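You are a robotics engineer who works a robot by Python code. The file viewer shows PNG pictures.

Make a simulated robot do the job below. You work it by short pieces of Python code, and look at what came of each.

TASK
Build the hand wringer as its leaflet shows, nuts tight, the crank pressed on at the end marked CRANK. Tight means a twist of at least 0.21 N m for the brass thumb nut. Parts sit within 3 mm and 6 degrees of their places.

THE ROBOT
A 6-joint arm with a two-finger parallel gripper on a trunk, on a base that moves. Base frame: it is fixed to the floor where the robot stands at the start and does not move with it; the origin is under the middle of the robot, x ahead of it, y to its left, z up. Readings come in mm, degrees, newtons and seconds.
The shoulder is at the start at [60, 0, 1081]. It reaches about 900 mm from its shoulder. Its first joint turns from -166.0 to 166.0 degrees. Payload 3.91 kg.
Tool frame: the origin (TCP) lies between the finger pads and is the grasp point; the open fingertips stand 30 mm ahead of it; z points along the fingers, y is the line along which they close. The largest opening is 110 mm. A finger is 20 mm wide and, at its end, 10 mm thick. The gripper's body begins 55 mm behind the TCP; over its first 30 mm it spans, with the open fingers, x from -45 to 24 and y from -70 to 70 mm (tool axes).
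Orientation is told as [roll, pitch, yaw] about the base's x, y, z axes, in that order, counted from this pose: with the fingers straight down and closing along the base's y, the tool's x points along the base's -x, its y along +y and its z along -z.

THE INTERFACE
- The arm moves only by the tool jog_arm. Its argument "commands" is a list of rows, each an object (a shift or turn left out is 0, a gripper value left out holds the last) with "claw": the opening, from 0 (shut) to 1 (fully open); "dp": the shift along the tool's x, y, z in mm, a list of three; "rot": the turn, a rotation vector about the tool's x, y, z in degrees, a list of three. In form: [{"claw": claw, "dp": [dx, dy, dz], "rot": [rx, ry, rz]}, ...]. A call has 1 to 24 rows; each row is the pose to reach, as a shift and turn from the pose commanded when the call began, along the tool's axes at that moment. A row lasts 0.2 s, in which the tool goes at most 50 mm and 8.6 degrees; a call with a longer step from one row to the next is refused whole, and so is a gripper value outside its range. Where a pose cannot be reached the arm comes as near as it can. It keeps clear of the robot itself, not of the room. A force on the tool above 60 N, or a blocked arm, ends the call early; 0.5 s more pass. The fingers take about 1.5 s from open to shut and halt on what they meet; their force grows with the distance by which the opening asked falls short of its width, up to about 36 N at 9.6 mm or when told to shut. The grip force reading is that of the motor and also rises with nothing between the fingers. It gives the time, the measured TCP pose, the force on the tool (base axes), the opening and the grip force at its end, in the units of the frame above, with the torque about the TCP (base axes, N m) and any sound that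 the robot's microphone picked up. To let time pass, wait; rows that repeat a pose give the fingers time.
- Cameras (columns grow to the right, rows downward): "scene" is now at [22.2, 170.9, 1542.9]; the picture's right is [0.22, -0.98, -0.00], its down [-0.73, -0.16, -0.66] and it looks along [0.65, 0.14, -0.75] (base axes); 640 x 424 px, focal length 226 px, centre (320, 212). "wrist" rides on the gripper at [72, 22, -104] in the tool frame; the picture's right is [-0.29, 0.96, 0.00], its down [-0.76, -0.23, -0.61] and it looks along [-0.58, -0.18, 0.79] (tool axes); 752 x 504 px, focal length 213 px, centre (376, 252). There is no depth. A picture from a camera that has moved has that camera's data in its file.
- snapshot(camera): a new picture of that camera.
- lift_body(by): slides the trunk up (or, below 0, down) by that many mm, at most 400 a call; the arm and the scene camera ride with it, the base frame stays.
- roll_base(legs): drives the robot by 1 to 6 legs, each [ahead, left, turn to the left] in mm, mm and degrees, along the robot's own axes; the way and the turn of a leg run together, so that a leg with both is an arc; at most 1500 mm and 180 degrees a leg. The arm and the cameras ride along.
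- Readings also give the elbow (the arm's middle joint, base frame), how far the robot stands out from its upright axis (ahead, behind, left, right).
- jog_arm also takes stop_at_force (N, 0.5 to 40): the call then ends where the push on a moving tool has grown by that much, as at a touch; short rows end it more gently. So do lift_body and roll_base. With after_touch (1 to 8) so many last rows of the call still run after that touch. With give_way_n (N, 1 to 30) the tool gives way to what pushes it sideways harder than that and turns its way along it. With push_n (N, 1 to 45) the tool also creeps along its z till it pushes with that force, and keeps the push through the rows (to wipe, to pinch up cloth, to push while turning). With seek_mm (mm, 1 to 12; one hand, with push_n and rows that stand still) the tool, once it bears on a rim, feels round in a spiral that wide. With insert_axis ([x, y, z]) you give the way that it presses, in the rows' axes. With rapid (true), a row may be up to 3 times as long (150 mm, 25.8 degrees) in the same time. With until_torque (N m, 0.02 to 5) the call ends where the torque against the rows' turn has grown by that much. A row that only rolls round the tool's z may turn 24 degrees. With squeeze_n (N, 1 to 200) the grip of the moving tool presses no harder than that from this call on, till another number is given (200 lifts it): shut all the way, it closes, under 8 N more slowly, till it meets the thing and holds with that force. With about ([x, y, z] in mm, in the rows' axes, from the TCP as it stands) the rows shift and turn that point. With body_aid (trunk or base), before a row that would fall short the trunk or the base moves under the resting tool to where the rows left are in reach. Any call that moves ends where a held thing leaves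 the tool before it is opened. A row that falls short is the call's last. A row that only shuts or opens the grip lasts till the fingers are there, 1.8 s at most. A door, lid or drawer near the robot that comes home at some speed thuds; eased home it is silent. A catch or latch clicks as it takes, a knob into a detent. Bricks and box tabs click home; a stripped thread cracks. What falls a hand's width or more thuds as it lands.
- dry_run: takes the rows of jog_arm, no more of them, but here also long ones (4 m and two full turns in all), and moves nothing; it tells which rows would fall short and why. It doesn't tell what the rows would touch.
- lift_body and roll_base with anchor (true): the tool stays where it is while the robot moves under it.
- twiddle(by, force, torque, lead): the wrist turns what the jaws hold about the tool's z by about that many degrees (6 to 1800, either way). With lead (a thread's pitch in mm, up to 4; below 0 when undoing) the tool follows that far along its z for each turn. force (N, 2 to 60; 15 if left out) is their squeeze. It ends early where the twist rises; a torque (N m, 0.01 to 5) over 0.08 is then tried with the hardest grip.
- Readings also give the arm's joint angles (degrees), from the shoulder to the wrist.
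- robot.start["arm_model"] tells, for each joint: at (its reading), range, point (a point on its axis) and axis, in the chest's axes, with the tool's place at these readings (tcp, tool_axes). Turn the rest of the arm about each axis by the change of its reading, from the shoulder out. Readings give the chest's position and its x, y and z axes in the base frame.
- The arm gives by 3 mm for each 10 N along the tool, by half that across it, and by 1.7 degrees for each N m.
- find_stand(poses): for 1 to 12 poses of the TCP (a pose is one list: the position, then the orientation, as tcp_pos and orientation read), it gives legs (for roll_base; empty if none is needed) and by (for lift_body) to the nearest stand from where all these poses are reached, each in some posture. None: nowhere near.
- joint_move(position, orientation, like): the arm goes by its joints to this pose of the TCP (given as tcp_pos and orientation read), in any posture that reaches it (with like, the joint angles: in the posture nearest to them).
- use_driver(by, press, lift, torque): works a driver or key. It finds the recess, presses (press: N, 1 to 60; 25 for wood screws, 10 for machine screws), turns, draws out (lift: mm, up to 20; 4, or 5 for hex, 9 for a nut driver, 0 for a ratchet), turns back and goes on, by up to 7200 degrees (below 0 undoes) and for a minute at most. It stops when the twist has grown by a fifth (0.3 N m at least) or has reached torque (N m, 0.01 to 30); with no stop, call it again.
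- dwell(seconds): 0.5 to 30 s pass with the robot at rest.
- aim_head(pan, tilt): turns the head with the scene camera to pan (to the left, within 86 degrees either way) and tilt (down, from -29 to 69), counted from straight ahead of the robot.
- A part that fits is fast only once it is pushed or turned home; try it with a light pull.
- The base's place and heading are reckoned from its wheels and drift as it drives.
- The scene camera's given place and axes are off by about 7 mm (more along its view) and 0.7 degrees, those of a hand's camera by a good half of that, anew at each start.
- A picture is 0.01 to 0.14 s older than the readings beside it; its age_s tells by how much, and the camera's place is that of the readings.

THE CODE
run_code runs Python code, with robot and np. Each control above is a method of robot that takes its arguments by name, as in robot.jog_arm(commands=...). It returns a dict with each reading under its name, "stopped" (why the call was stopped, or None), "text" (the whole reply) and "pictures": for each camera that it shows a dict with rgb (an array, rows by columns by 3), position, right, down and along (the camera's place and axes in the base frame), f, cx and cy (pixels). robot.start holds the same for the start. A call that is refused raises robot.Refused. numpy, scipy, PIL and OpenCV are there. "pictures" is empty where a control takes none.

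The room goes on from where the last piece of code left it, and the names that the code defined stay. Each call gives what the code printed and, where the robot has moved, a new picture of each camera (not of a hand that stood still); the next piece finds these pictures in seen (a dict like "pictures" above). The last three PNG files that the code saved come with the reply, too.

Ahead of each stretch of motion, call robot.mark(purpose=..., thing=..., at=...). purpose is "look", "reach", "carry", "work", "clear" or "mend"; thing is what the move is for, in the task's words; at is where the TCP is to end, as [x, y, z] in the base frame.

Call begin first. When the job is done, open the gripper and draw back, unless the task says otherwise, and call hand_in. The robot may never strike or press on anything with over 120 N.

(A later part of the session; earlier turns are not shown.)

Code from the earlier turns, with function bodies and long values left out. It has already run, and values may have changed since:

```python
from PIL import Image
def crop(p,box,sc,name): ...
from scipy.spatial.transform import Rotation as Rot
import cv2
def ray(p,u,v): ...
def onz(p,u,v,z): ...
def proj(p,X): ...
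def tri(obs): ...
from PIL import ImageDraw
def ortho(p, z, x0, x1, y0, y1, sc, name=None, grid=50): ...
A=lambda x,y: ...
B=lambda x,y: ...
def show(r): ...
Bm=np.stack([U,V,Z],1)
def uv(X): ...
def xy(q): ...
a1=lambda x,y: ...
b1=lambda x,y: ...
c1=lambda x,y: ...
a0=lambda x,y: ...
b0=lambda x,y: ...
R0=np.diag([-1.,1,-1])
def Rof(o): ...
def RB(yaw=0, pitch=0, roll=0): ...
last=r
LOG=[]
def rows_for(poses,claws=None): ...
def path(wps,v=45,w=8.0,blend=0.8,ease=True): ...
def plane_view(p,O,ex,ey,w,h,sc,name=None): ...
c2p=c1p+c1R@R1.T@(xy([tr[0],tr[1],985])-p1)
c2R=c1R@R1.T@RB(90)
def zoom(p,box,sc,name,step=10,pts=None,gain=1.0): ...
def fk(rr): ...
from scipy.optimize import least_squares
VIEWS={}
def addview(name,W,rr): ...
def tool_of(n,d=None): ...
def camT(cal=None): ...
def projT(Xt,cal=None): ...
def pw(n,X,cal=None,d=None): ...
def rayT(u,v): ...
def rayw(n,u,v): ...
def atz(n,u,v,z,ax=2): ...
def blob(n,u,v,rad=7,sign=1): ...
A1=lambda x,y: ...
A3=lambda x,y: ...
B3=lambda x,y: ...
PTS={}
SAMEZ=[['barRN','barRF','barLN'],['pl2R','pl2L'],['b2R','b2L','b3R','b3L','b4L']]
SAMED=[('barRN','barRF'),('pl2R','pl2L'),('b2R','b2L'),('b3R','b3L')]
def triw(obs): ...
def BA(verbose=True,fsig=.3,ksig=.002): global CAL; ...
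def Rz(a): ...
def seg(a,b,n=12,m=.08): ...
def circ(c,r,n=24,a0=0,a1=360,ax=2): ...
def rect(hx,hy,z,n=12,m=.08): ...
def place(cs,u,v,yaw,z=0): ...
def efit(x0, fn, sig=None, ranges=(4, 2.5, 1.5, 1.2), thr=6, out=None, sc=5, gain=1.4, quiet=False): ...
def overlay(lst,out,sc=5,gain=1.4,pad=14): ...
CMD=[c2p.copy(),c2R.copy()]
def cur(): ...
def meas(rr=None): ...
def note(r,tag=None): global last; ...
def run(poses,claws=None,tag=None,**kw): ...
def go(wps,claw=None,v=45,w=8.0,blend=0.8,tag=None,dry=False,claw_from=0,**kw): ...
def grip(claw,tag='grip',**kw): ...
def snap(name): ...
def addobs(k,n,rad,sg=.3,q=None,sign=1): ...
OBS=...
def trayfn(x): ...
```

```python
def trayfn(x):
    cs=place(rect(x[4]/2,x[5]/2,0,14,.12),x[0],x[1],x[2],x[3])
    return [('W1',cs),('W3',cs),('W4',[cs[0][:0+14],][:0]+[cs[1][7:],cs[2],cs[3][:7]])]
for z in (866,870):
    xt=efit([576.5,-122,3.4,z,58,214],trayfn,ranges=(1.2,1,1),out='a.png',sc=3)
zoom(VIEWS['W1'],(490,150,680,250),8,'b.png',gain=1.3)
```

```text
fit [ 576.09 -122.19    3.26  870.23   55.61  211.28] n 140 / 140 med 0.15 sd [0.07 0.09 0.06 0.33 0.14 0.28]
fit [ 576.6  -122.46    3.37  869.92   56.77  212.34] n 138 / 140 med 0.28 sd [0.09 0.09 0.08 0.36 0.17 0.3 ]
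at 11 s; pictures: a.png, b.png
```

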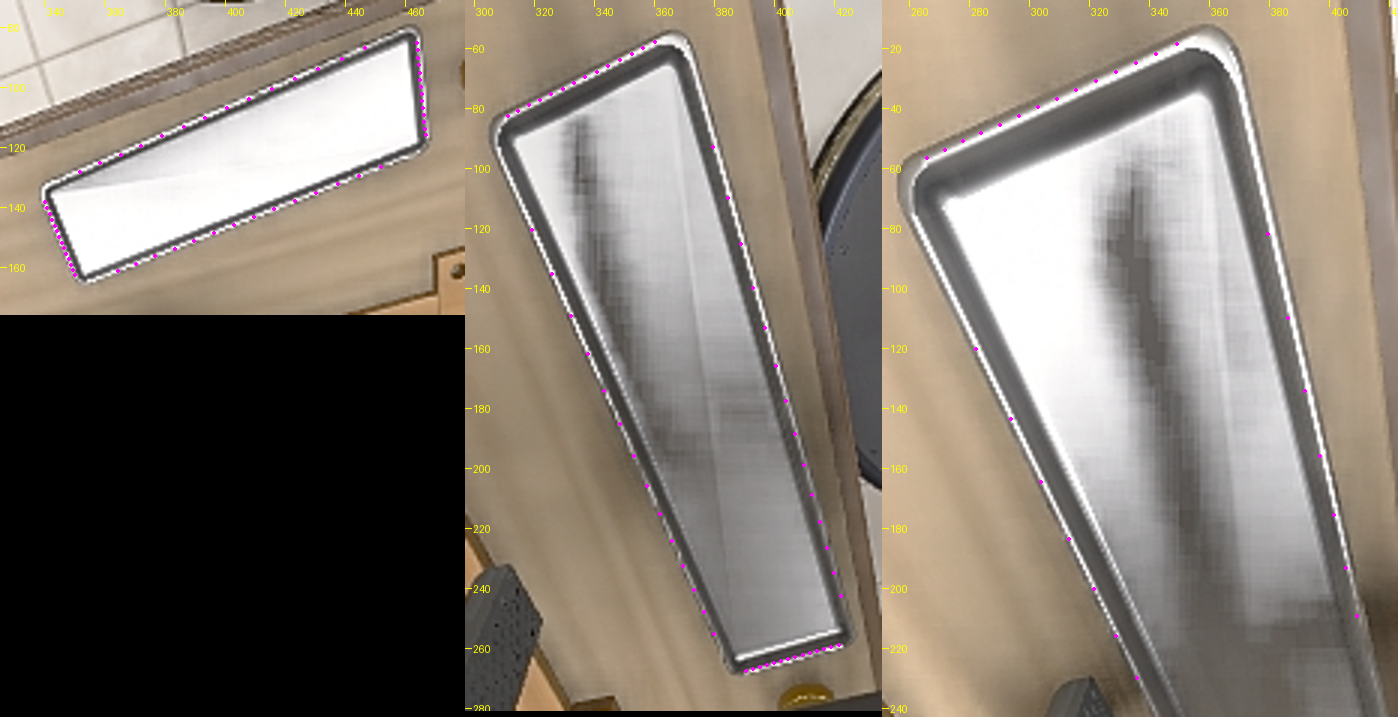

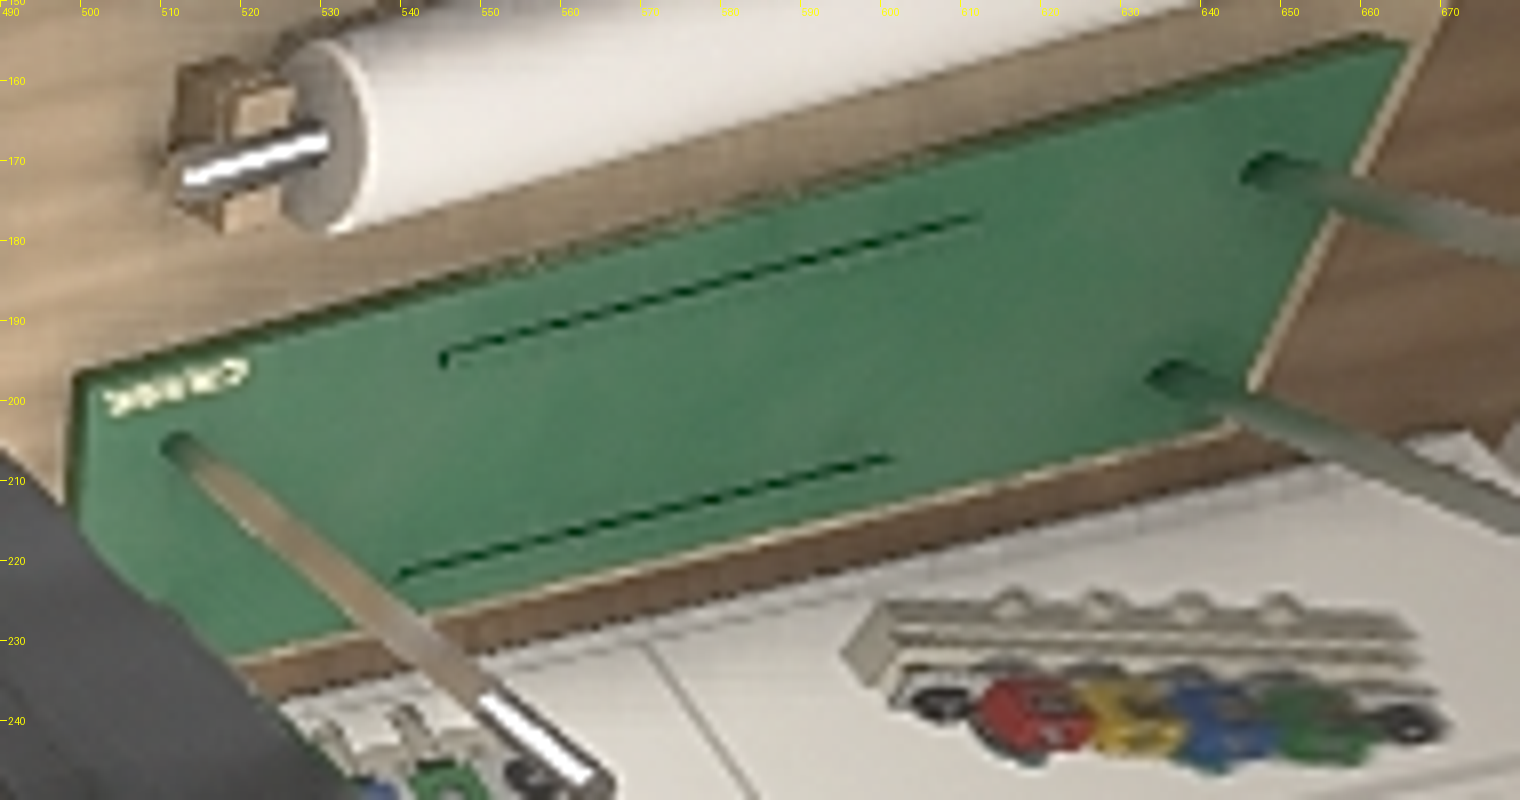

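```python
r=go([([576.3,-122.3,893.8],RB(93.35))],v=10,blend=.4,tag='down')
r=grip(0,squeeze_n=15);snap('W5');print(tool_of('W5')[0])
print([atz('W1',490+x/8,150+y/8,869) for x,y in [(176,445),(1262,170),(1165,375),(88,385),(1412,47),(1228,422)]])
zoom(VIEWS['W5'],(200,0,520,320),3,'b.png',20,gain=1.2);
```

```text
down t=12.3 uvz=[ 577.46 -122.13  893.75] rpy=[ 0.07  0.02 93.28] err=[ 1.16  0.17 -0.05] F=[-0.46 -0.36  0.5 ] T=[-0.02  0.01  0.  ] open=79.1 gf=0.1 stop=None
grip t=13.6 uvz=[ 577.66 -121.95  893.04] rpy=[ 0.27 -0.01 93.22] err=[ 1.36  0.35 -0.76] F=[ 0.23 -0.52  0.1 ] T=[-0.02  0.01 -0.01] open=59.7 gf=14.5 stop=None
    ['mean force: [-0.16, -0.16, -0.02]']
[ 577.51 -121.97  892.92]
[array([786.37,  70.71, 869.  ]), array([787.83, 319.34, 869.  ]), array([842.12, 318.49, 869.  ]), array([761.6 ,  47.28, 869.  ]), array([765.13, 340.62, 869.  ]), array([862.54, 340.35, 869.  ])]
at 14 s; pictures: scene, wrist, b.png
```

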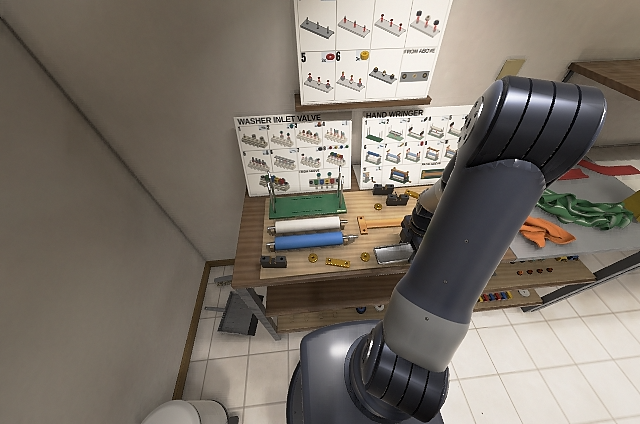

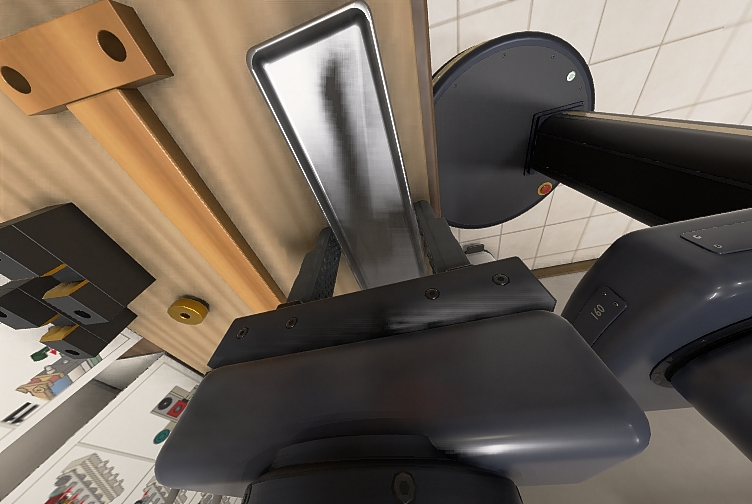

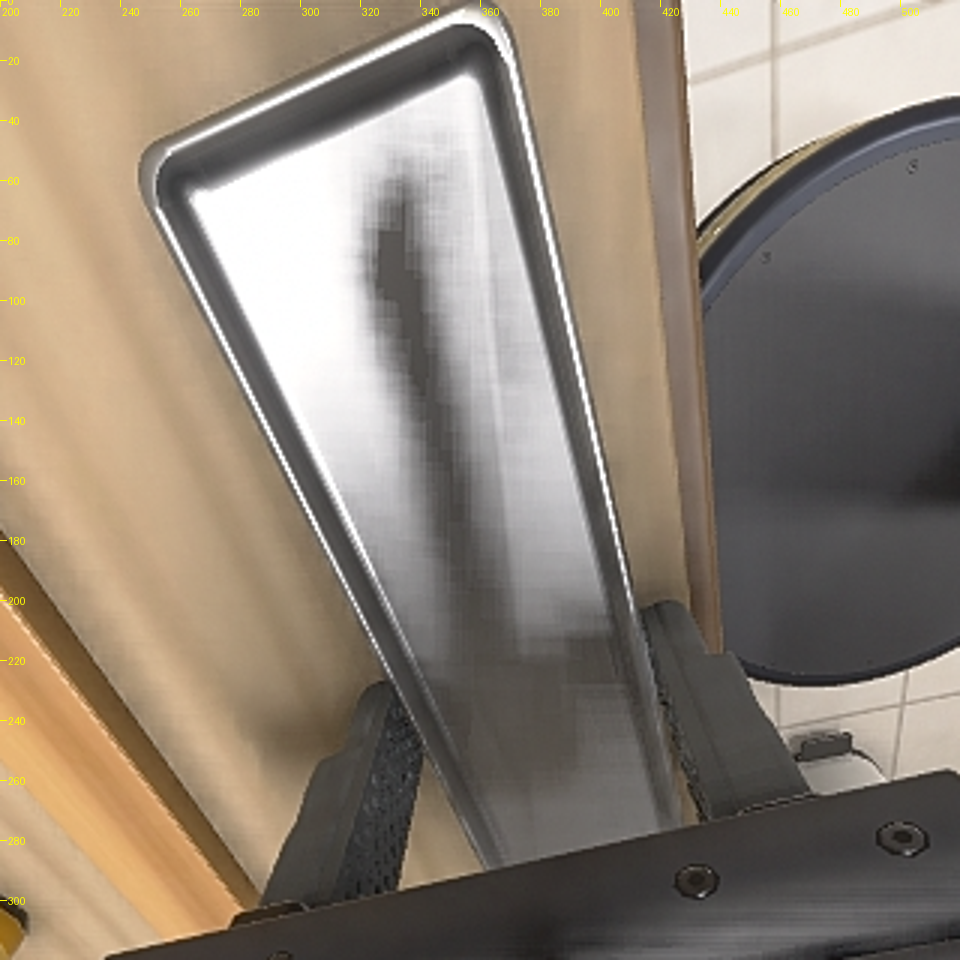

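```python
for k,rad in [('barRN',22),('barRF',22),('b2L',10),('nut2',6)]: addobs(k,'W5',rad)
def pnp(n,rot=.06):
    ob=[o for o in OBS if o[1]==n];X=np.array([PTS[o[0]] for o in ob]);q=np.array([o[2:5] for o in ob])
    o=least_squares(lambda d:np.r_[((pw(n,X,None,d)-q[:,:2])/q[:,2:]).ravel(),d/[5,5,5,rot,rot,rot]],np.zeros(6));return o.x
for n in ('W4','W5'): d=pnp(n);print(n,d,VIEWS[n]['p']+d[:3])
# gripper mask for visibility planning
GM=[(155,504),(155,470),(207,370),(225,320),(250,312),(520,255),(557,262),(555,312),(575,320),(650,420),(650,504)]
def simview(p,R,curves,name=None):
    im=Image.new('RGB',(752,504),(200,200,200));d=ImageDraw.Draw(im);Rb=Bm.T@R
    for c in curves:
        Xt=(np.array(c,float)-p)@Rb
        if ((Xt-camT()[0])@camT()[1][:,2]).min()<5: continue
        d.line([tuple(x) for x in projT(Xt)],fill=(0,90,0),width=2)
    d.polygon(GM,fill=(60,60,60))
    return im
ROD={'RN':(786.5,71),'RF':(840.7,70.5),'LN':(787.8,319),'LF':(842,318.5)}
WC=[[(*q,869),(*q,1035)] for q in ROD.values()]+[[(762,47,869),(765,341,869),(863,341,869),(861,47,869),(762,47,869)]]
ims=[simview(np.array(p),RB(90),WC) for p in [(700,60,1000),(720,130,1075),(814,195,1075),(720,195,960)]]
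im=Image.new('RGB',(1504,1008));[im.paste(i,(752*(k%2),504*(k//2))) for k,i in enumerate(ims)];im.save('a.png')
```

```text
barRN W5 [112.2  45.8] [-0.2  2.2]
barRF W5 [16. 80.] [0.4 1.9]
b2L W5 [ 82.6 314.3] [0.2 0.6]
nut2 W5 [185.4 315.7] [-0.2  0.4]
W4 [ 0.22 -0.15  0.14 -0.01 -0.   -0.02] [ 574.97 -124.    902.16]
W5 [-0.72 -0.49  0.05  0.   -0.01 -0.01] [ 576.78 -122.46  892.97]
at 14 s; pictures: a.png
```

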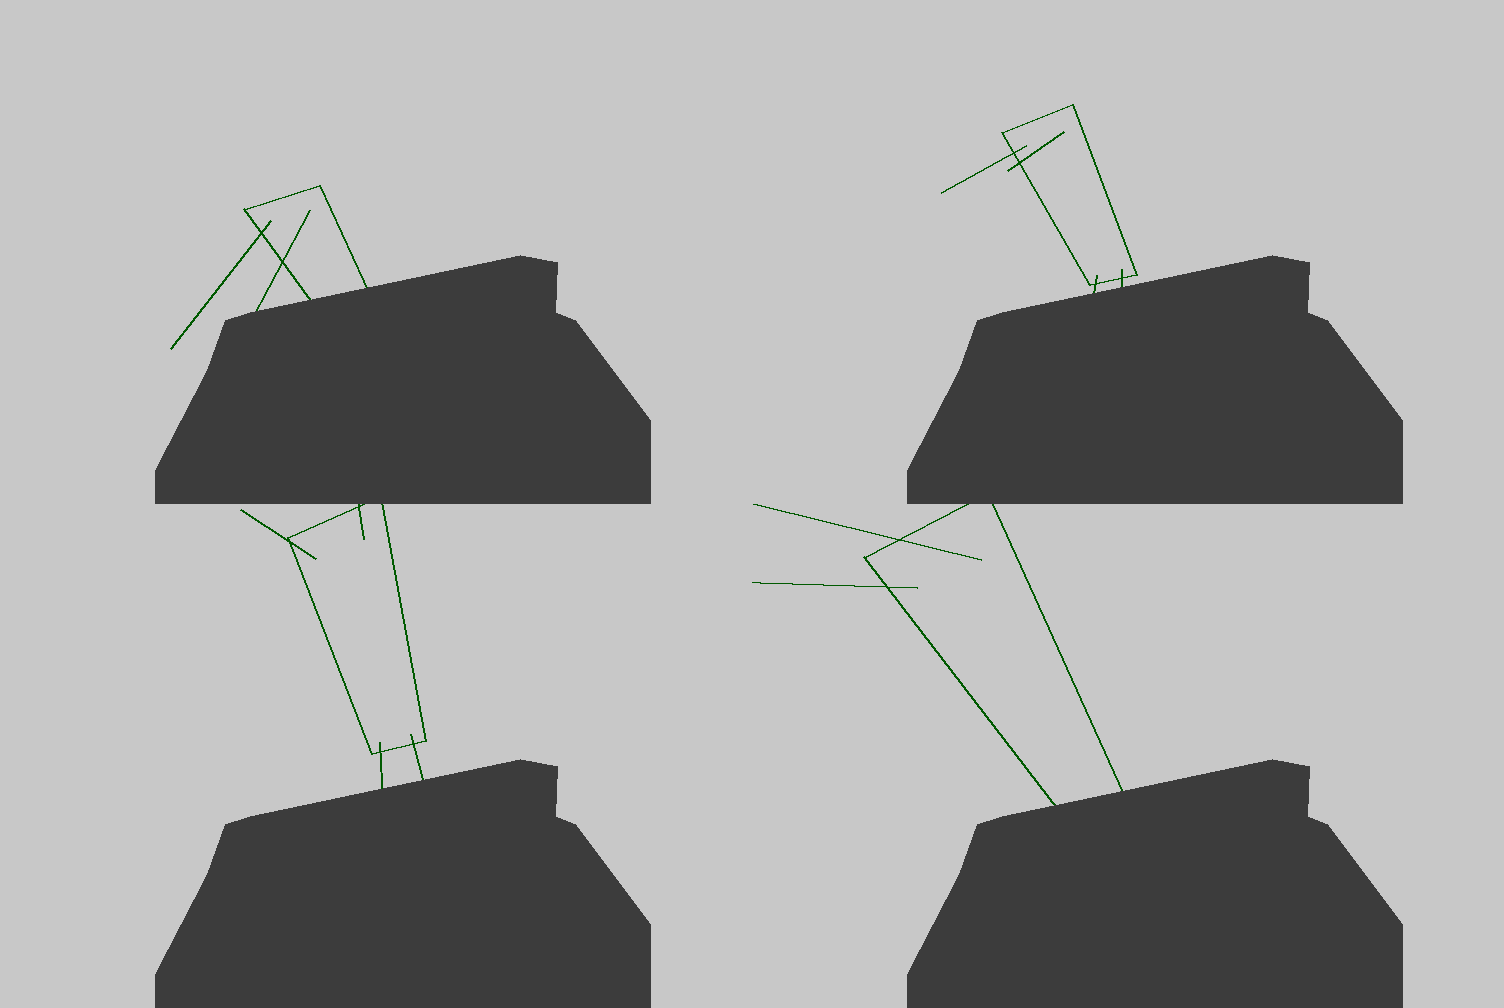

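```python
CMD[0]=CMD[0]+xy([.5,.1,-.3])
robot.mark(purpose='carry',thing='drip tray',at=list(xy([814,195,904])))
r=go([([580,-115,965],RB(93)),([700,150,1010],RB(90))],v=[30,42],tag='tray via');snap('W6')
zoom(VIEWS['W6'],(60,20,460,330),3.5,'b.png',20,gain=1.2);
```

```text
tray via t=17.1 uvz=[ 698.99  150.63 1012.06] rpy=[ 0.25  0.18 90.32] err=[-1.01  0.63  2.06] F=[-0.26 -0.65 -1.4 ] T=[-0.01 -0.01  0.03] open=59.6 gf=14.6 stop=None
at 17 s; pictures: scene, wrist, b.png
```

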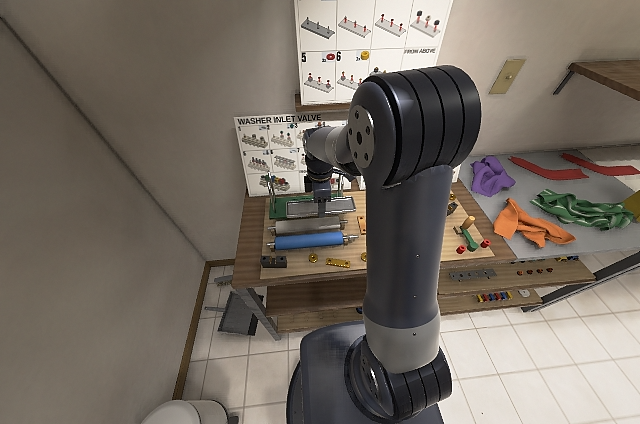

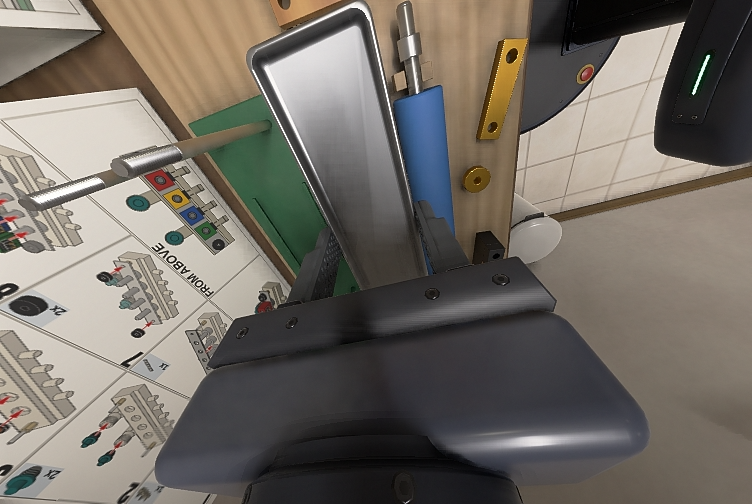

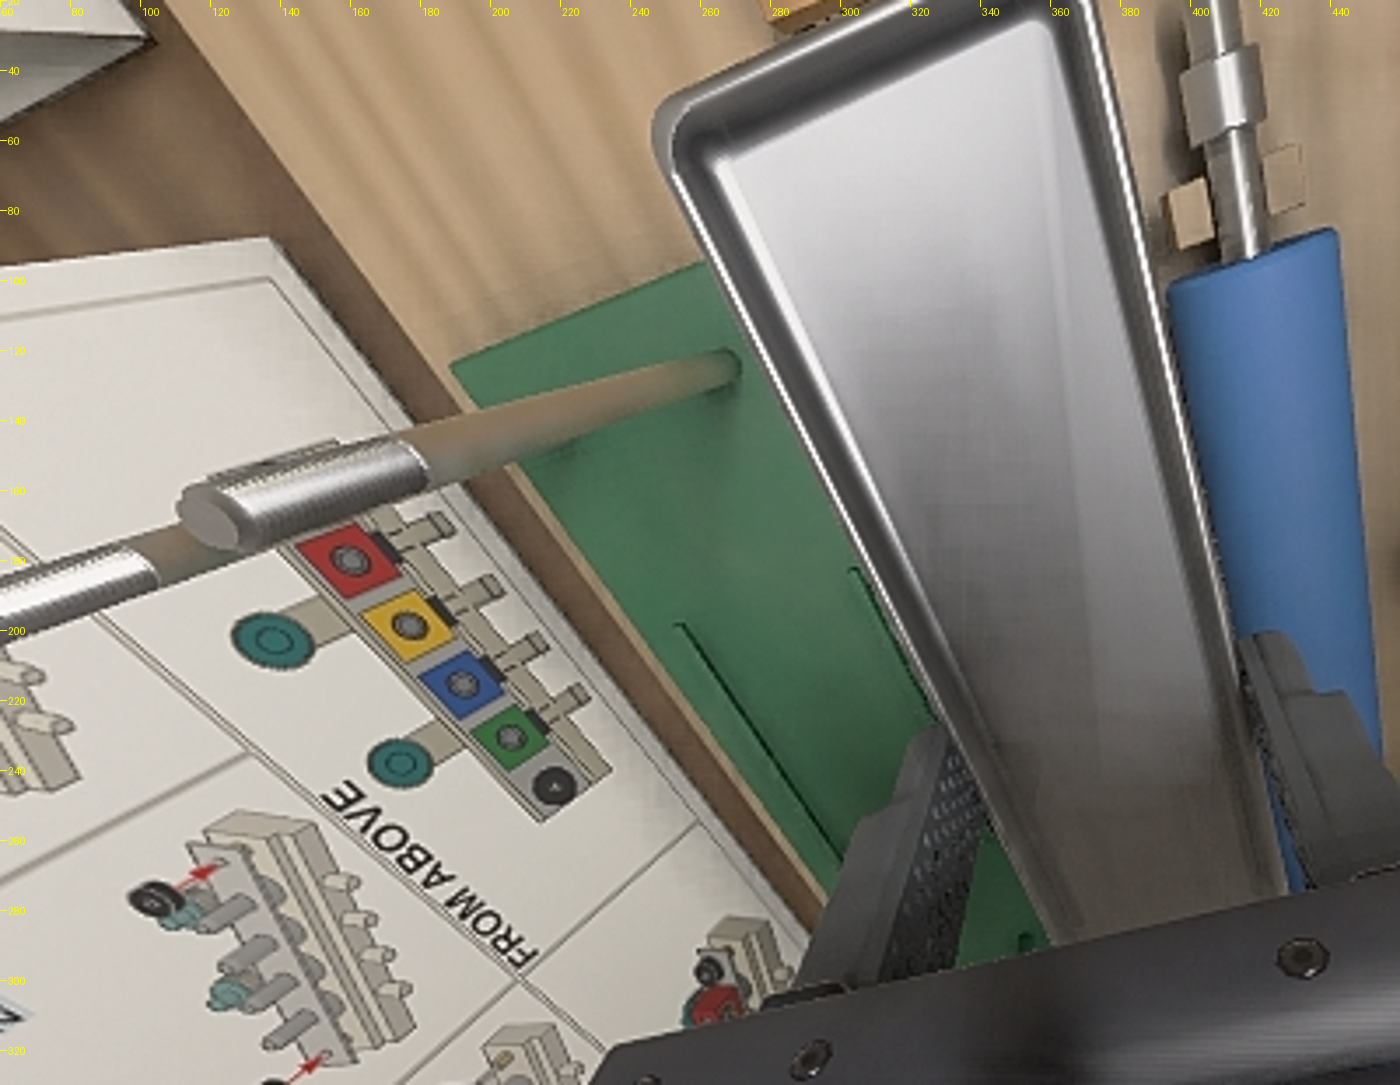

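```python
im=Image.new('RGB',(1500,1100))
im.paste(zoom(VIEWS['W6'],(10,140,160,220),8,None),(0,0))
im.paste(zoom(VIEWS['W1'],(520,215,600,265),9,None),(0,645))
im.paste(zoom(VIEWS['W1'],(690,180,752,245),7,None),(750,645))
im.save('a.png')
zoom(VIEWS['W6'],(380,0,560,270),4,'b.png',gain=1.2)
zoom(VIEWS['W2'],(600,0,752,190),6,'c.png',gain=1.2);
```

```text
at 17 s; pictures: a.png, b.png, c.png
```

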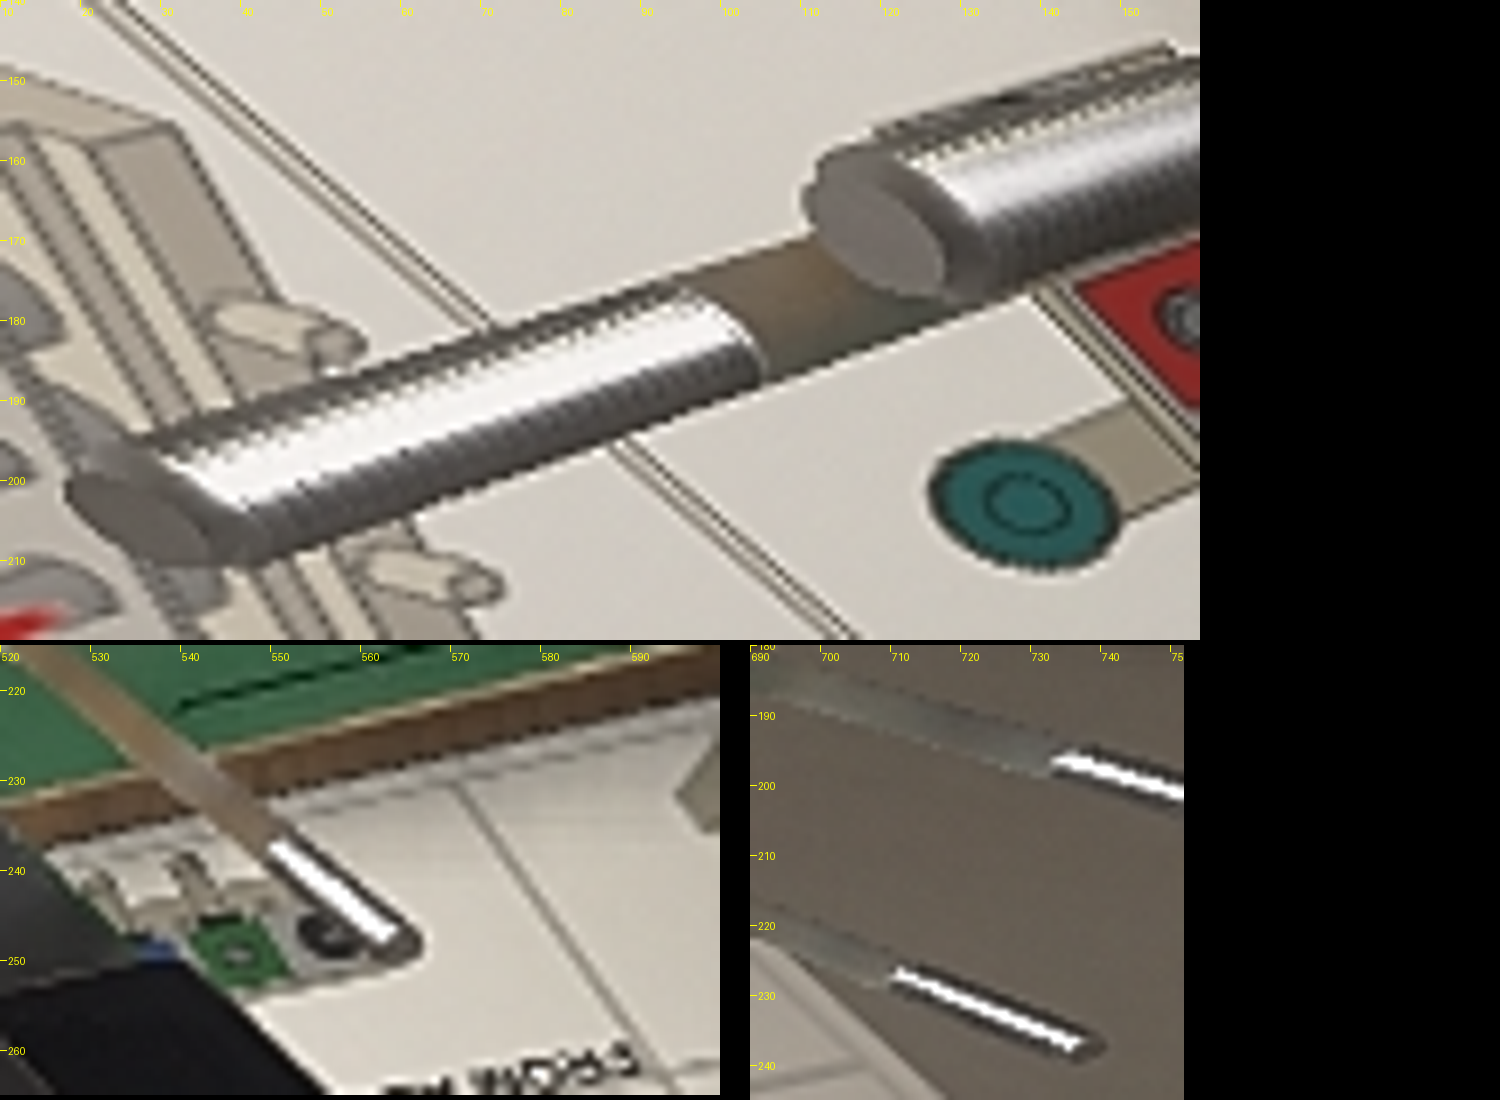

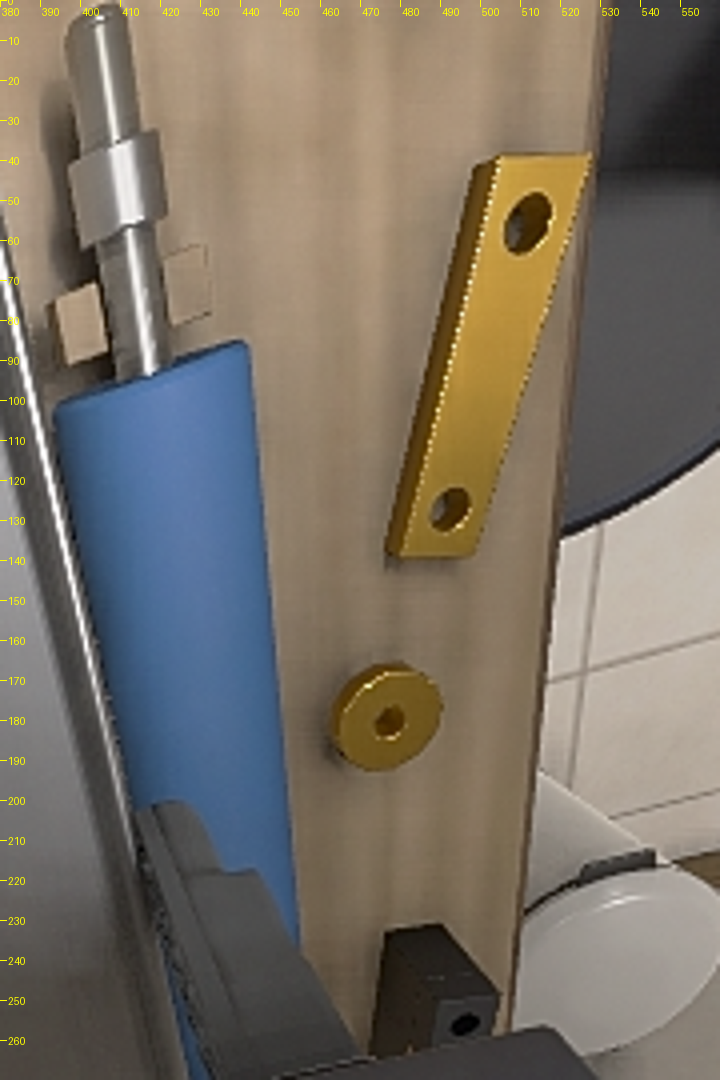

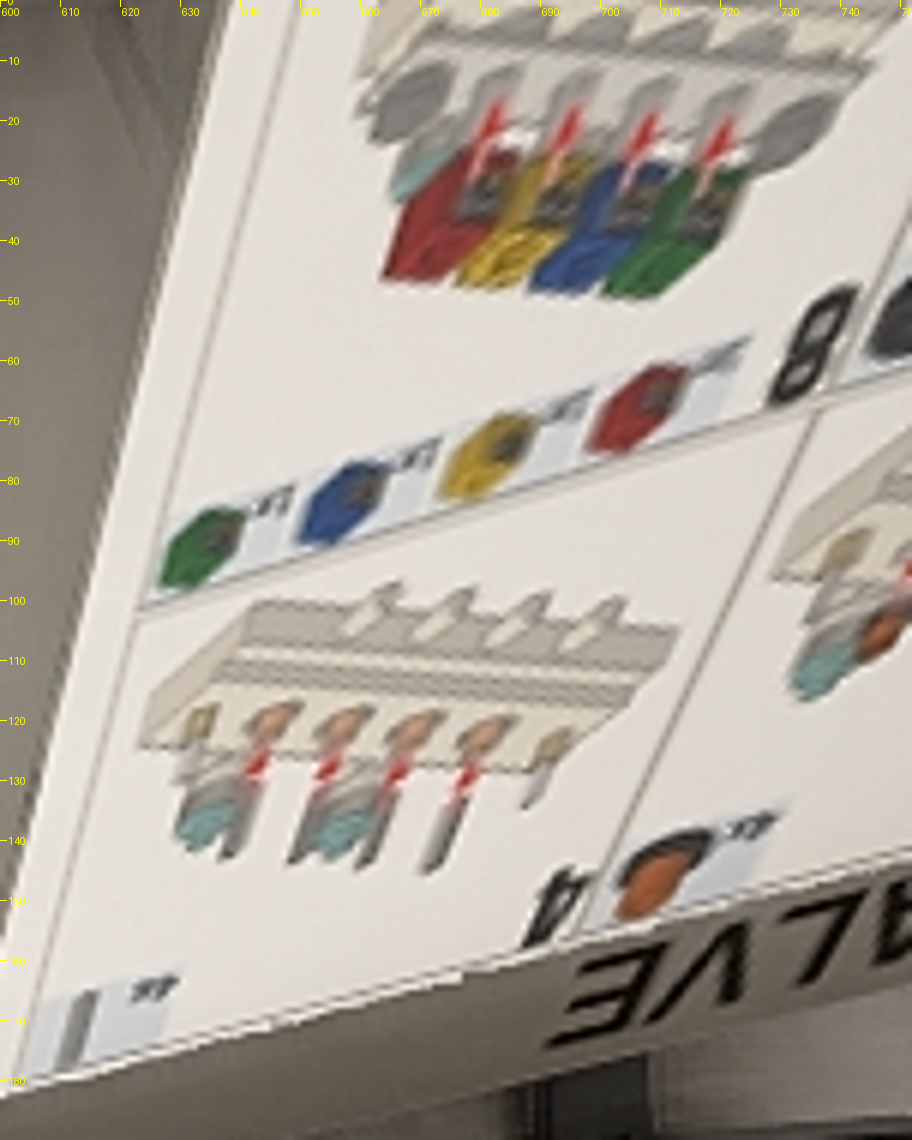

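```python
B1=lambda x,y:(480+x/4.5,y/4.5)
OBS+=[('pl1R','W1',*B1(252,283),.4),('pl1R','W6',512,55.8,.4),('pl1L','W1',*B1(418,280),.4),('pl1L','W6',492.5,127.3,.4),('nut1','W1',*B1(584,283),.4),('nut1','W6',477.5,180.2,.4),
('b1R','W1',*B1(1083,89),.4),('b1R','W6',496.3,255.8,.4),('tipRN','W1',564.6,248.4,.6),('tipRN','W6',120,169.8,.5),('lgreen','W1',546.5,249.3,.4),('lgreen','W6',206,230.6,.4),
('nut0','W1',*A1(1250,162),.4)][:-1]
SAMEZ[1]+=['pl1R','pl1L'];SAMEZ[2]+=['b1R'];SAMED.append(('pl1R','pl1L'))
BA(False);print({k:PTS[k] for k in ['pl1R','pl1L','nut1','b1R','tipRN','lgreen','fb2L']})
def rectv(n,O,ex,ey,w,h,sc):
    xx,yy=np.meshgrid((np.arange(int(w*sc))+.5)/sc,(np.arange(int(h*sc))+.5)/sc)
    X=np.array(O,float)+xx[...,None]*np.array(ex,float)+yy[...,None]*np.array(ey,float)
    q=pw(n,X).astype(np.float32)
    p,R=tool_of(n);c,Rc=camT();dep=((X-p)@R-c)@Rc[:,2]
    m=np.full((504,752),255,np.uint8);cv2.fillPoly(m,[np.array(GM,np.int32)],0)
    im=cv2.remap(np.ascontiguousarray(VIEWS[n]['rgb']),q[...,0]-.5,q[...,1]-.5,cv2.INTER_CUBIC)
    mm=(cv2.remap(m,q[...,0],q[...,1],cv2.INTER_NEAREST)>0)&(dep>10)
    return im*mm[...,None].astype(np.uint8),mm
print(triw([('W2',372,42.5),('W3',7.5,208)]),triw([('W2',437,48.5),('W3',48.5,267.7)]))
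ey=np.array([-np.sin(np.radians(25)),0,-np.cos(np.radians(25))])
O=PTS['lgreen']-ey*270;O[1]=430
ims=[rectv(n,O,[0,-1,0],ey,950,320,1.5)[0] for n in ['W1','W2','W3','W4','W6']]
Image.fromarray(np.vstack(ims[:3])).save('a.png');Image.fromarray(np.vstack(ims[3:])).save('b.png')
```

```text
CAL [4.511, 0.406, -3.822, -0.744, 0.25, 0.296, -0.056, 0.0] sd [0.57, 0.482, 0.766, 0.087, 0.108, 0.134, 0.275, 0.001] cost 16.61079735407938 79
{'pl1R': array([553.67,  84.89, 871.71]), 'pl1L': array([568.64, 136.82, 871.71]), 'nut1': array([585.09, 187.16, 874.5 ]), 'b1R': array([574.22, 283.34, 903.46]), 'tipRN': array([ 785.45,   68.2 , 1027.07]), 'lgreen': array([915.27, 144.69, 890.01]), 'fb2L': array([ 782.95, -116.05,  859.67])}
[ 980.34 -228.66  865.68] [ 988.76 -157.9   891.73]
at 17 s; pictures: a.png, b.png
```

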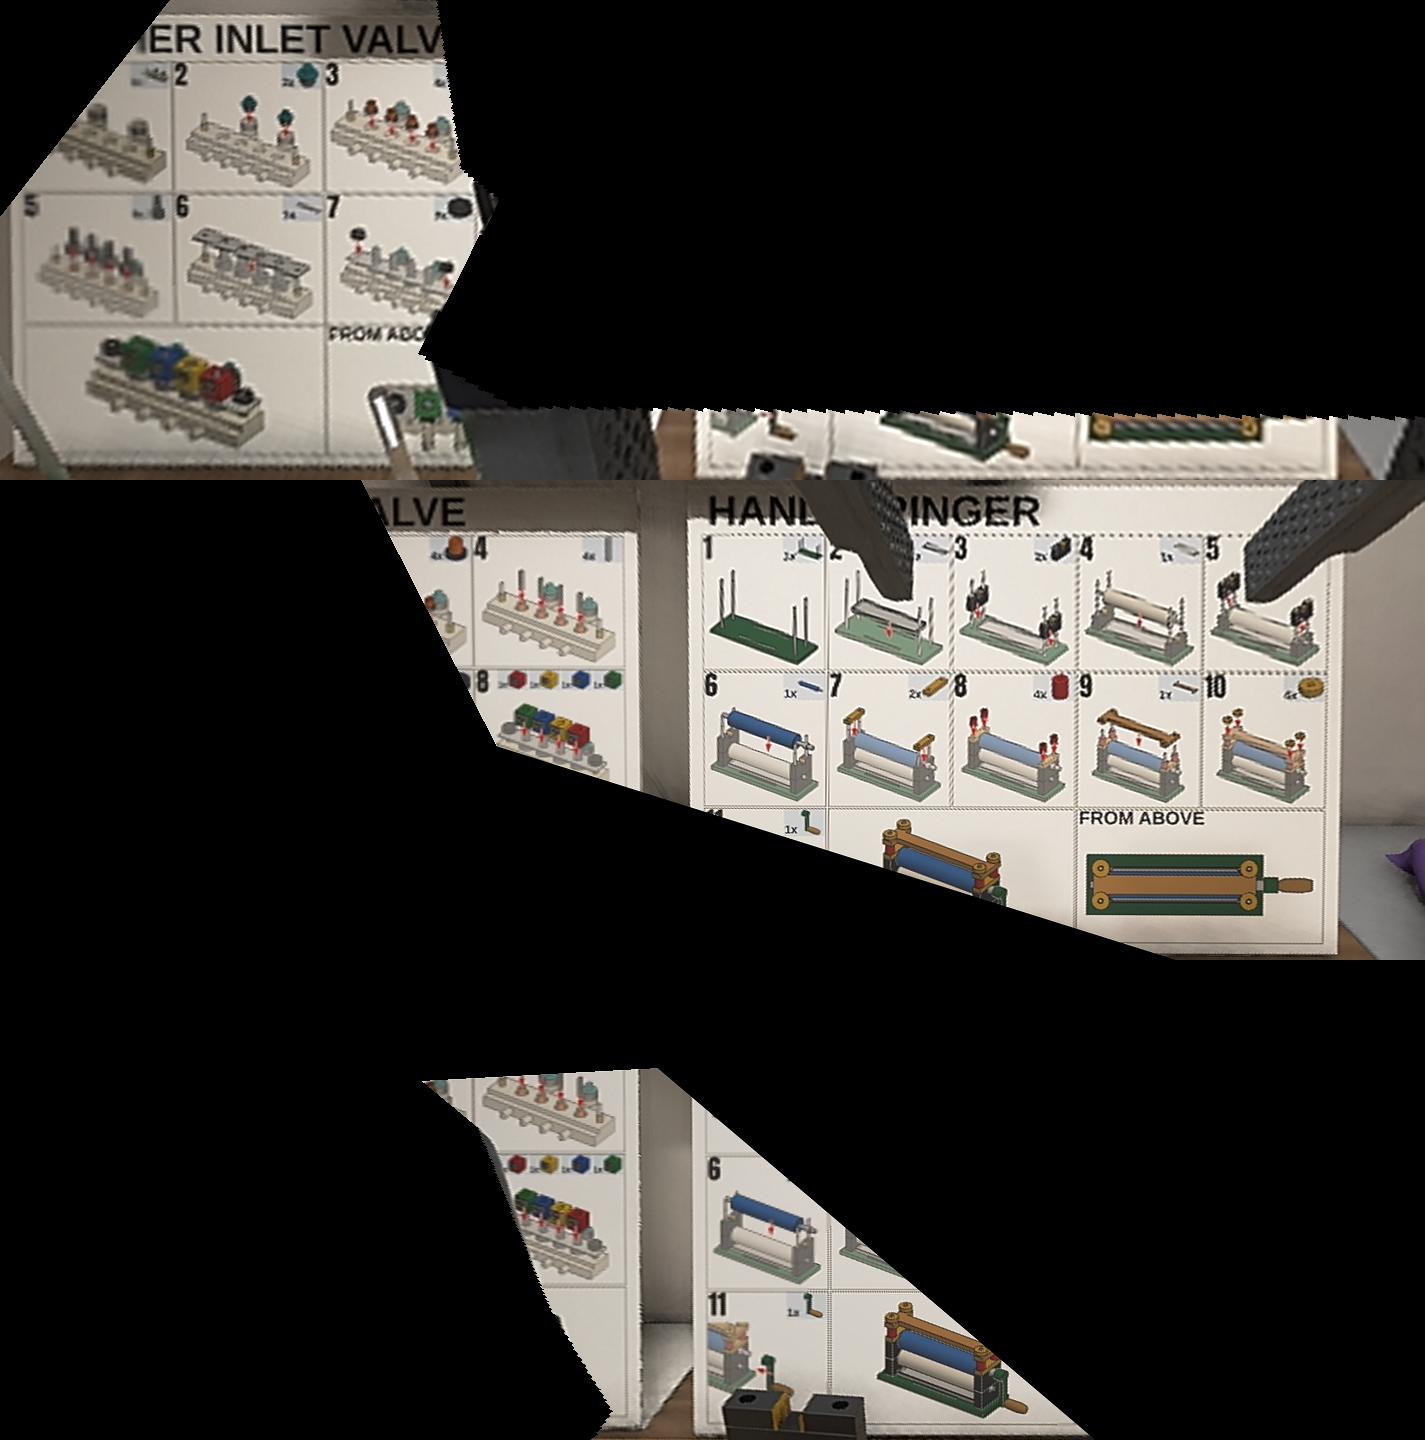

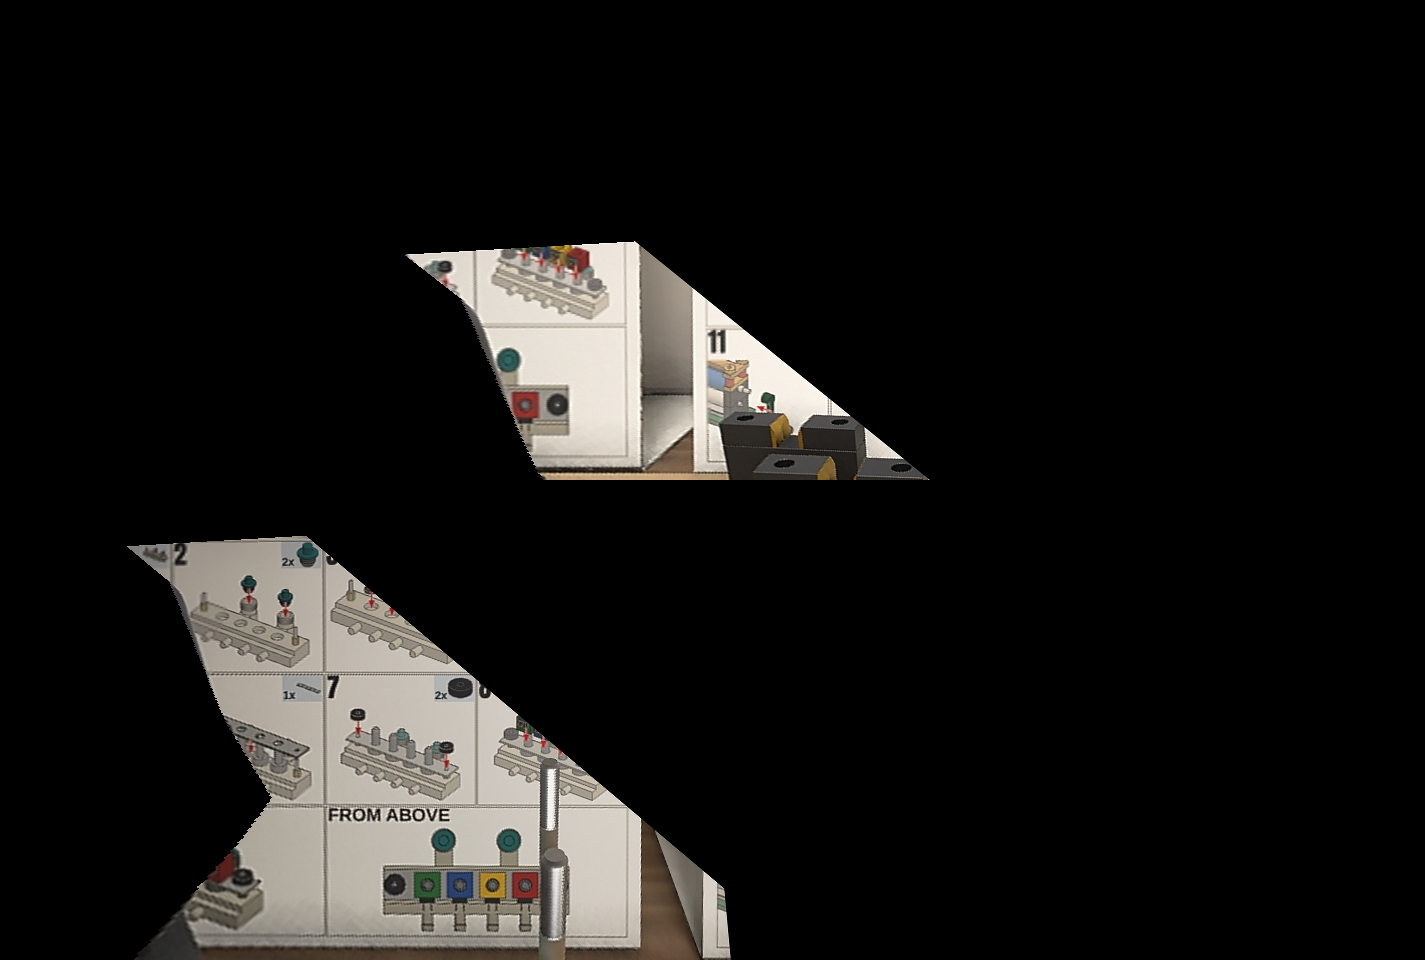

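```python
LO=O.copy();LEY=ey.copy()
LP=[(249,106),(285,120),(307,75),(357,236),(460,208),(333,205),(446,267),(243,398),(444,361),(509,361),(492,405),(517,202),(548,202),(580,203),(612,203),(579,255),(590,130),(395,335),(402,255),(180,75),(714,208),(740,240),(790,255),(812,342),(903,347),(887,362),(973,395),(717,343),(1100,400),(1248,400)]
LREF={}
def leafmatch(n,hw=13,sr=12,occl=()):
    im,mm=rectv(n,LO,[0,-1,0],LEY,950,320,1.5);g=cv2.GaussianBlur(im.astype(np.float32),(0,0),1.3);cnt=0
    for i,(x,y) in enumerate(LP):
        if i in occl or not mm[y-hw:y+hw+1,x-hw:x+hw+1].all(): continue
        X=lambda a,b:LO+(a+.5)/1.5*np.array([0,-1,0])+(b+.5)/1.5*LEY
        if i not in LREF:
            LREF[i]=(g[y-hw:y+hw+1,x-hw:x+hw+1].copy(),('L%d'%i,n,*pw(n,X(x,y)),.3));continue
        c=cv2.matchTemplate(g[y-hw-sr:y+hw+sr+1,x-hw-sr:x+hw+sr+1],LREF[i][0],cv2.TM_CCOEFF_NORMED);b,a=np.unravel_index(c.argmax(),c.shape)
        if c.max()<.9 or min(a,b)==0 or max(a,b)==2*sr: continue
        da=.5*(c[b,a-1]-c[b,a+1])/(c[b,a-1]-2*c[b,a]+c[b,a+1]);db=.5*(c[b-1,a]-c[b+1,a])/(c[b-1,a]-2*c[b,a]+c[b+1,a])
        if LREF[i][1] not in OBS: OBS.append(LREF[i][1])
        OBS.append(('L%d'%i,n,*pw(n,X(x+a-sr+da,y+b-sr+db)),.3));PTS.setdefault('L%d'%i,X(x,y));cnt+=1
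    print(n,cnt)
for n,oc in [('W6',(15,)),('W2',()),('W3',()),('W4',()),('W5',()),('W1',())]: leafmatch(n,occl=oc)
BA()
```

```text
W6 0
W2 0
W3 12
W4 2
W5 1
W1 7
CAL [5.082, 0.606, -4.595, -0.666, 0.196, 0.164, -0.07, -0.0] sd [0.441, 0.357, 0.664, 0.059, 0.069, 0.085, 0.266, 0.001] cost 19.321495556507408 102
W1 [ 0.1   0.34 -0.04  0.02 -0.02  0.  ]
W2 [-0.06 -0.1  -0.27 -0.02  0.02 -0.  ]
W3 [-0.08 -0.07 -0.07  0.   -0.01  0.01]
W4 [ 0.58 -0.01  0.18 -0.02 -0.01 -0.  ]
W5 [-0.21 -0.3   0.06 -0.01 -0.   -0.01]
W6 [-0.22  0.14  0.14  0.02  0.01 -0.02]
L0 [ 996.02  262.27 1072.33] [2.4  1.72 0.93] []
L1 [ 992.06  238.39 1063.92] [2.38 1.58 0.94] []
L11 [ 973.77   87.75 1010.66] [3.76 3.36 1.14] []
L12 [ 974.43   67.59 1010.54] [3.71 3.12 1.13] []
L13 [ 974.14   46.01 1009.99] [3.67 2.89 1.12] []
L14 [ 973.85   24.17 1010.11] [3.65 2.67 1.11] []
L15 [959.56  46.83 978.15] [3.51 2.86 1.38] []
L16 [ 993.79   38.39 1054.72] [3.92 2.88 0.82] []
L17 [934.18 166.41 933.61] [2.25 1.28 1.73] []
L18 [955.92 161.52 982.29] [2.2  1.16 1.29] []
L20 [ 965.47  -49.36 1008.8 ] [3.66 2.01 1.12] []
L21 [956.19 -66.77 989.92] [3.61 1.85 1.28] []
L22 [953.99 -98.49 980.58] [3.79 1.61 1.42] []
L23 [ 929.39 -113.37  928.66] [3.42 1.37 1.89] []
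L24 [ 928.2  -173.4   925.69] [3.93 0.89 2.16] []
L25 [ 924.23 -162.79  916.54] [3.69 0.95 2.17] []
L27 [925.   -51.05 931.96] [2.22 1.12 0.94] []
L3 [961.14 191.38 993.76] [2.46 1.42 1.32] []
L5 [ 969.28  207.06 1012.61] [2.53 1.53 1.22] []
L7 [918.01 269.01 894.06] [4.09 3.77 3.84] []
L9 [926.37  90.44 918.41] [0.94 0.79 0.79] []
b1R [573.53 282.71 904.45] [0.71 0.98 0.75] []
b2L [ 791.57 -127.14  904.46] [0.78 0.51 0.75] []
b2R [ 786.82 -181.09  904.43] [0.77 0.48 0.75] [('W4', [-0.1, 1.1])]
b3L [853.15 -89.07 904.45] [0.94 0.63 0.75] []
b3R [ 846.61 -142.82  904.46] [0.92 0.56 0.75] []
b4L [ 704.85 -290.23  904.45] [0.6  0.48 0.75] []
barLN [671.42   0.8  871.87] [0.73 0.84 0.95] []
barRF [ 719.86 -244.45  871.86] [0.74 0.44 0.94] []
barRN [ 665.74 -243.17  871.87] [0.6  0.41 0.96] []
fb2L [ 783.28 -115.75  860.54] [1.19 0.68 1.1 ] []
fb2R [ 776.75 -190.69  860.54] [1.14 0.49 1.1 ] []
fb3L [844.85 -77.7  860.54] [1.59 0.94 1.11] []
fbar [ 655.2  -231.16  860.54] [0.64 0.41 1.11] []
lgreen [914.49 144.72 891.74] [2.48 1.29 2.37] []
nut1 [584.57 186.93 875.02] [0.66 0.95 1.51] []
nut2 [775.59 -77.45 873.48] [1.23 0.81 1.05] []
pl1L [568.26 136.47 872.38] [0.59 0.57 1.03] []
pl1R [553.39  84.41 872.38] [0.56 0.51 1.03] []
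pl2L [ 839.17 -219.68  872.39] [1.13 0.56 1.03] []
pl2R [ 806.1  -262.56  872.38] [1.12 0.55 1.04] []
tipRN [ 784.48   68.02 1028.74] [1.3  0.58 1.18] [('W1', [0.2, 0.8])]
[np.float64(54.14), np.float64(54.15), np.float64(54.16), np.float64(54.14), np.float64(54.14)]
[[-0.0, -0.8], [1.4, 0.1], [-1.7, 1.1], [-0.9, 0.8], [-0.1, -0.6], [0.9, 0.4]]
at 17 s; pictures: none, as the robot has not moved
```

```python
def campos(n):
    if n.endswith('@T'): return camT()[0]
    p,R=tool_of(n);return p+R@camT()[0]
def sil(n,a,b,r,k=10,m=.02):
    a=np.array(a,float);b=np.array(b,float);ax=(b-a)/np.linalg.norm(b-a);c=campos(n)-a;c-=ax*(c@ax);D=np.linalg.norm(c);e1=c/D;e2=np.cross(ax,e1)
    cs=r/D;sn=np.sqrt(1-cs*cs);return [seg(a+r*(cs*e1+s_*sn*e2),b+r*(cs*e1+s_*sn*e2),k,m) for s_ in(1,-1)]
def rods(x):
    return {k:np.array([x[0],x[1],0])+Rz(x[2])@[a*27,b*x[3]/2,0] for k,(a,b) in dict(RN=(-1,-1),RF=(1,-1),LN=(-1,1),LF=(1,1)).items()}
def basefn(x):
    # u,v,yaw,rodL,ztop,ztip,W,L,rrod
    Rd=rods(x);e=place(rect(x[6]/2,x[7]/2,0,20,.04),x[0],x[1],x[2],x[4]);z=lambda k,h:Rd[k]+[0,0,h]
    return [('W1',[e[0],e[1],e[3][8:]]+sil('W1',z('RN',880),z('RN',1020),x[8])+sil('W1',z('LF',880),z('LF',1020),x[8])+sil('W1',z('LN',880),z('LN',1000),x[8])),
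     ('W6',[e[2][10:],e[3][2:14]]+sil('W6',z('RN',880),z('RN',985),x[8])+sil('W6',z('RF',985),z('RF',1020),x[8])+[circ(z('RN',x[5]),2.9),circ(z('RF',x[5]),2.9)])]
xb=efit([812.5,191.5,-.2,247,870.5,1028.7,100,292,4],basefn,ranges=(3,2,1.5,1.2),out='a.png',sc=3.2,thr=4)
print(rods(xb))
def trayT(x):
    cs=place(rect(211.3/2,55.6/2,0,14,.12),x[0],x[1],x[2],x[3]);return [('W6@T',[cs[3],cs[0][:7],cs[2][7:]])]
xtt=efit([0,0,0,22],trayT,sig=[5,5,5,1],ranges=(2,1.2,1),out='b.png',sc=3)
print([atz('W6',60+x/3.5,20+y/3.5,z) for x,y in [(678,623),(843,865),(853,567),(935,720)] for z in (870.5,873.5)])
print([atz('W1',490+x/8,150+y/8,872) for x,y in [(443,357),(985,213),(400,576),(893,456)]])
```

```text
fit [ 811.2   189.72   -0.19  243.89  873.28 1029.57   98.85  289.48    3.93] n 211 / 222 med 0.14 sd [0.18 0.19 0.04 0.38 0.33 0.1  0.27 0.44 0.03]
{'RN': array([783.79,  67.87,   0.  ]), 'RF': array([837.79,  67.69,   0.  ]), 'LN': array([784.61, 311.76,   0.  ]), 'LF': array([838.61, 311.57,   0.  ])}
fit [ 0.33  0.02  0.15 20.66] n 27 / 28 med 0.09 sd [0.06 0.1  0.09 0.25]
[array([847.12, 130.54, 870.5 ]), array([845.09, 129.86, 873.5 ]), array([847.1 , 247.72, 870.5 ]), array([845.06, 245.64, 873.5 ]), array([779.38, 130.77, 870.5 ]), array([778.15, 130.09, 873.5 ]), array([777.84, 192.69, 870.5 ]), array([776.63, 191.27, 873.5 ])]
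[array([779.78, 132.8 , 872.  ]), array([778.8 , 254.21, 872.  ]), array([846.25, 132.21, 872.  ]), array([845.77, 253.53, 872.  ])]
at 17 s; pictures: a.png, b.png
```

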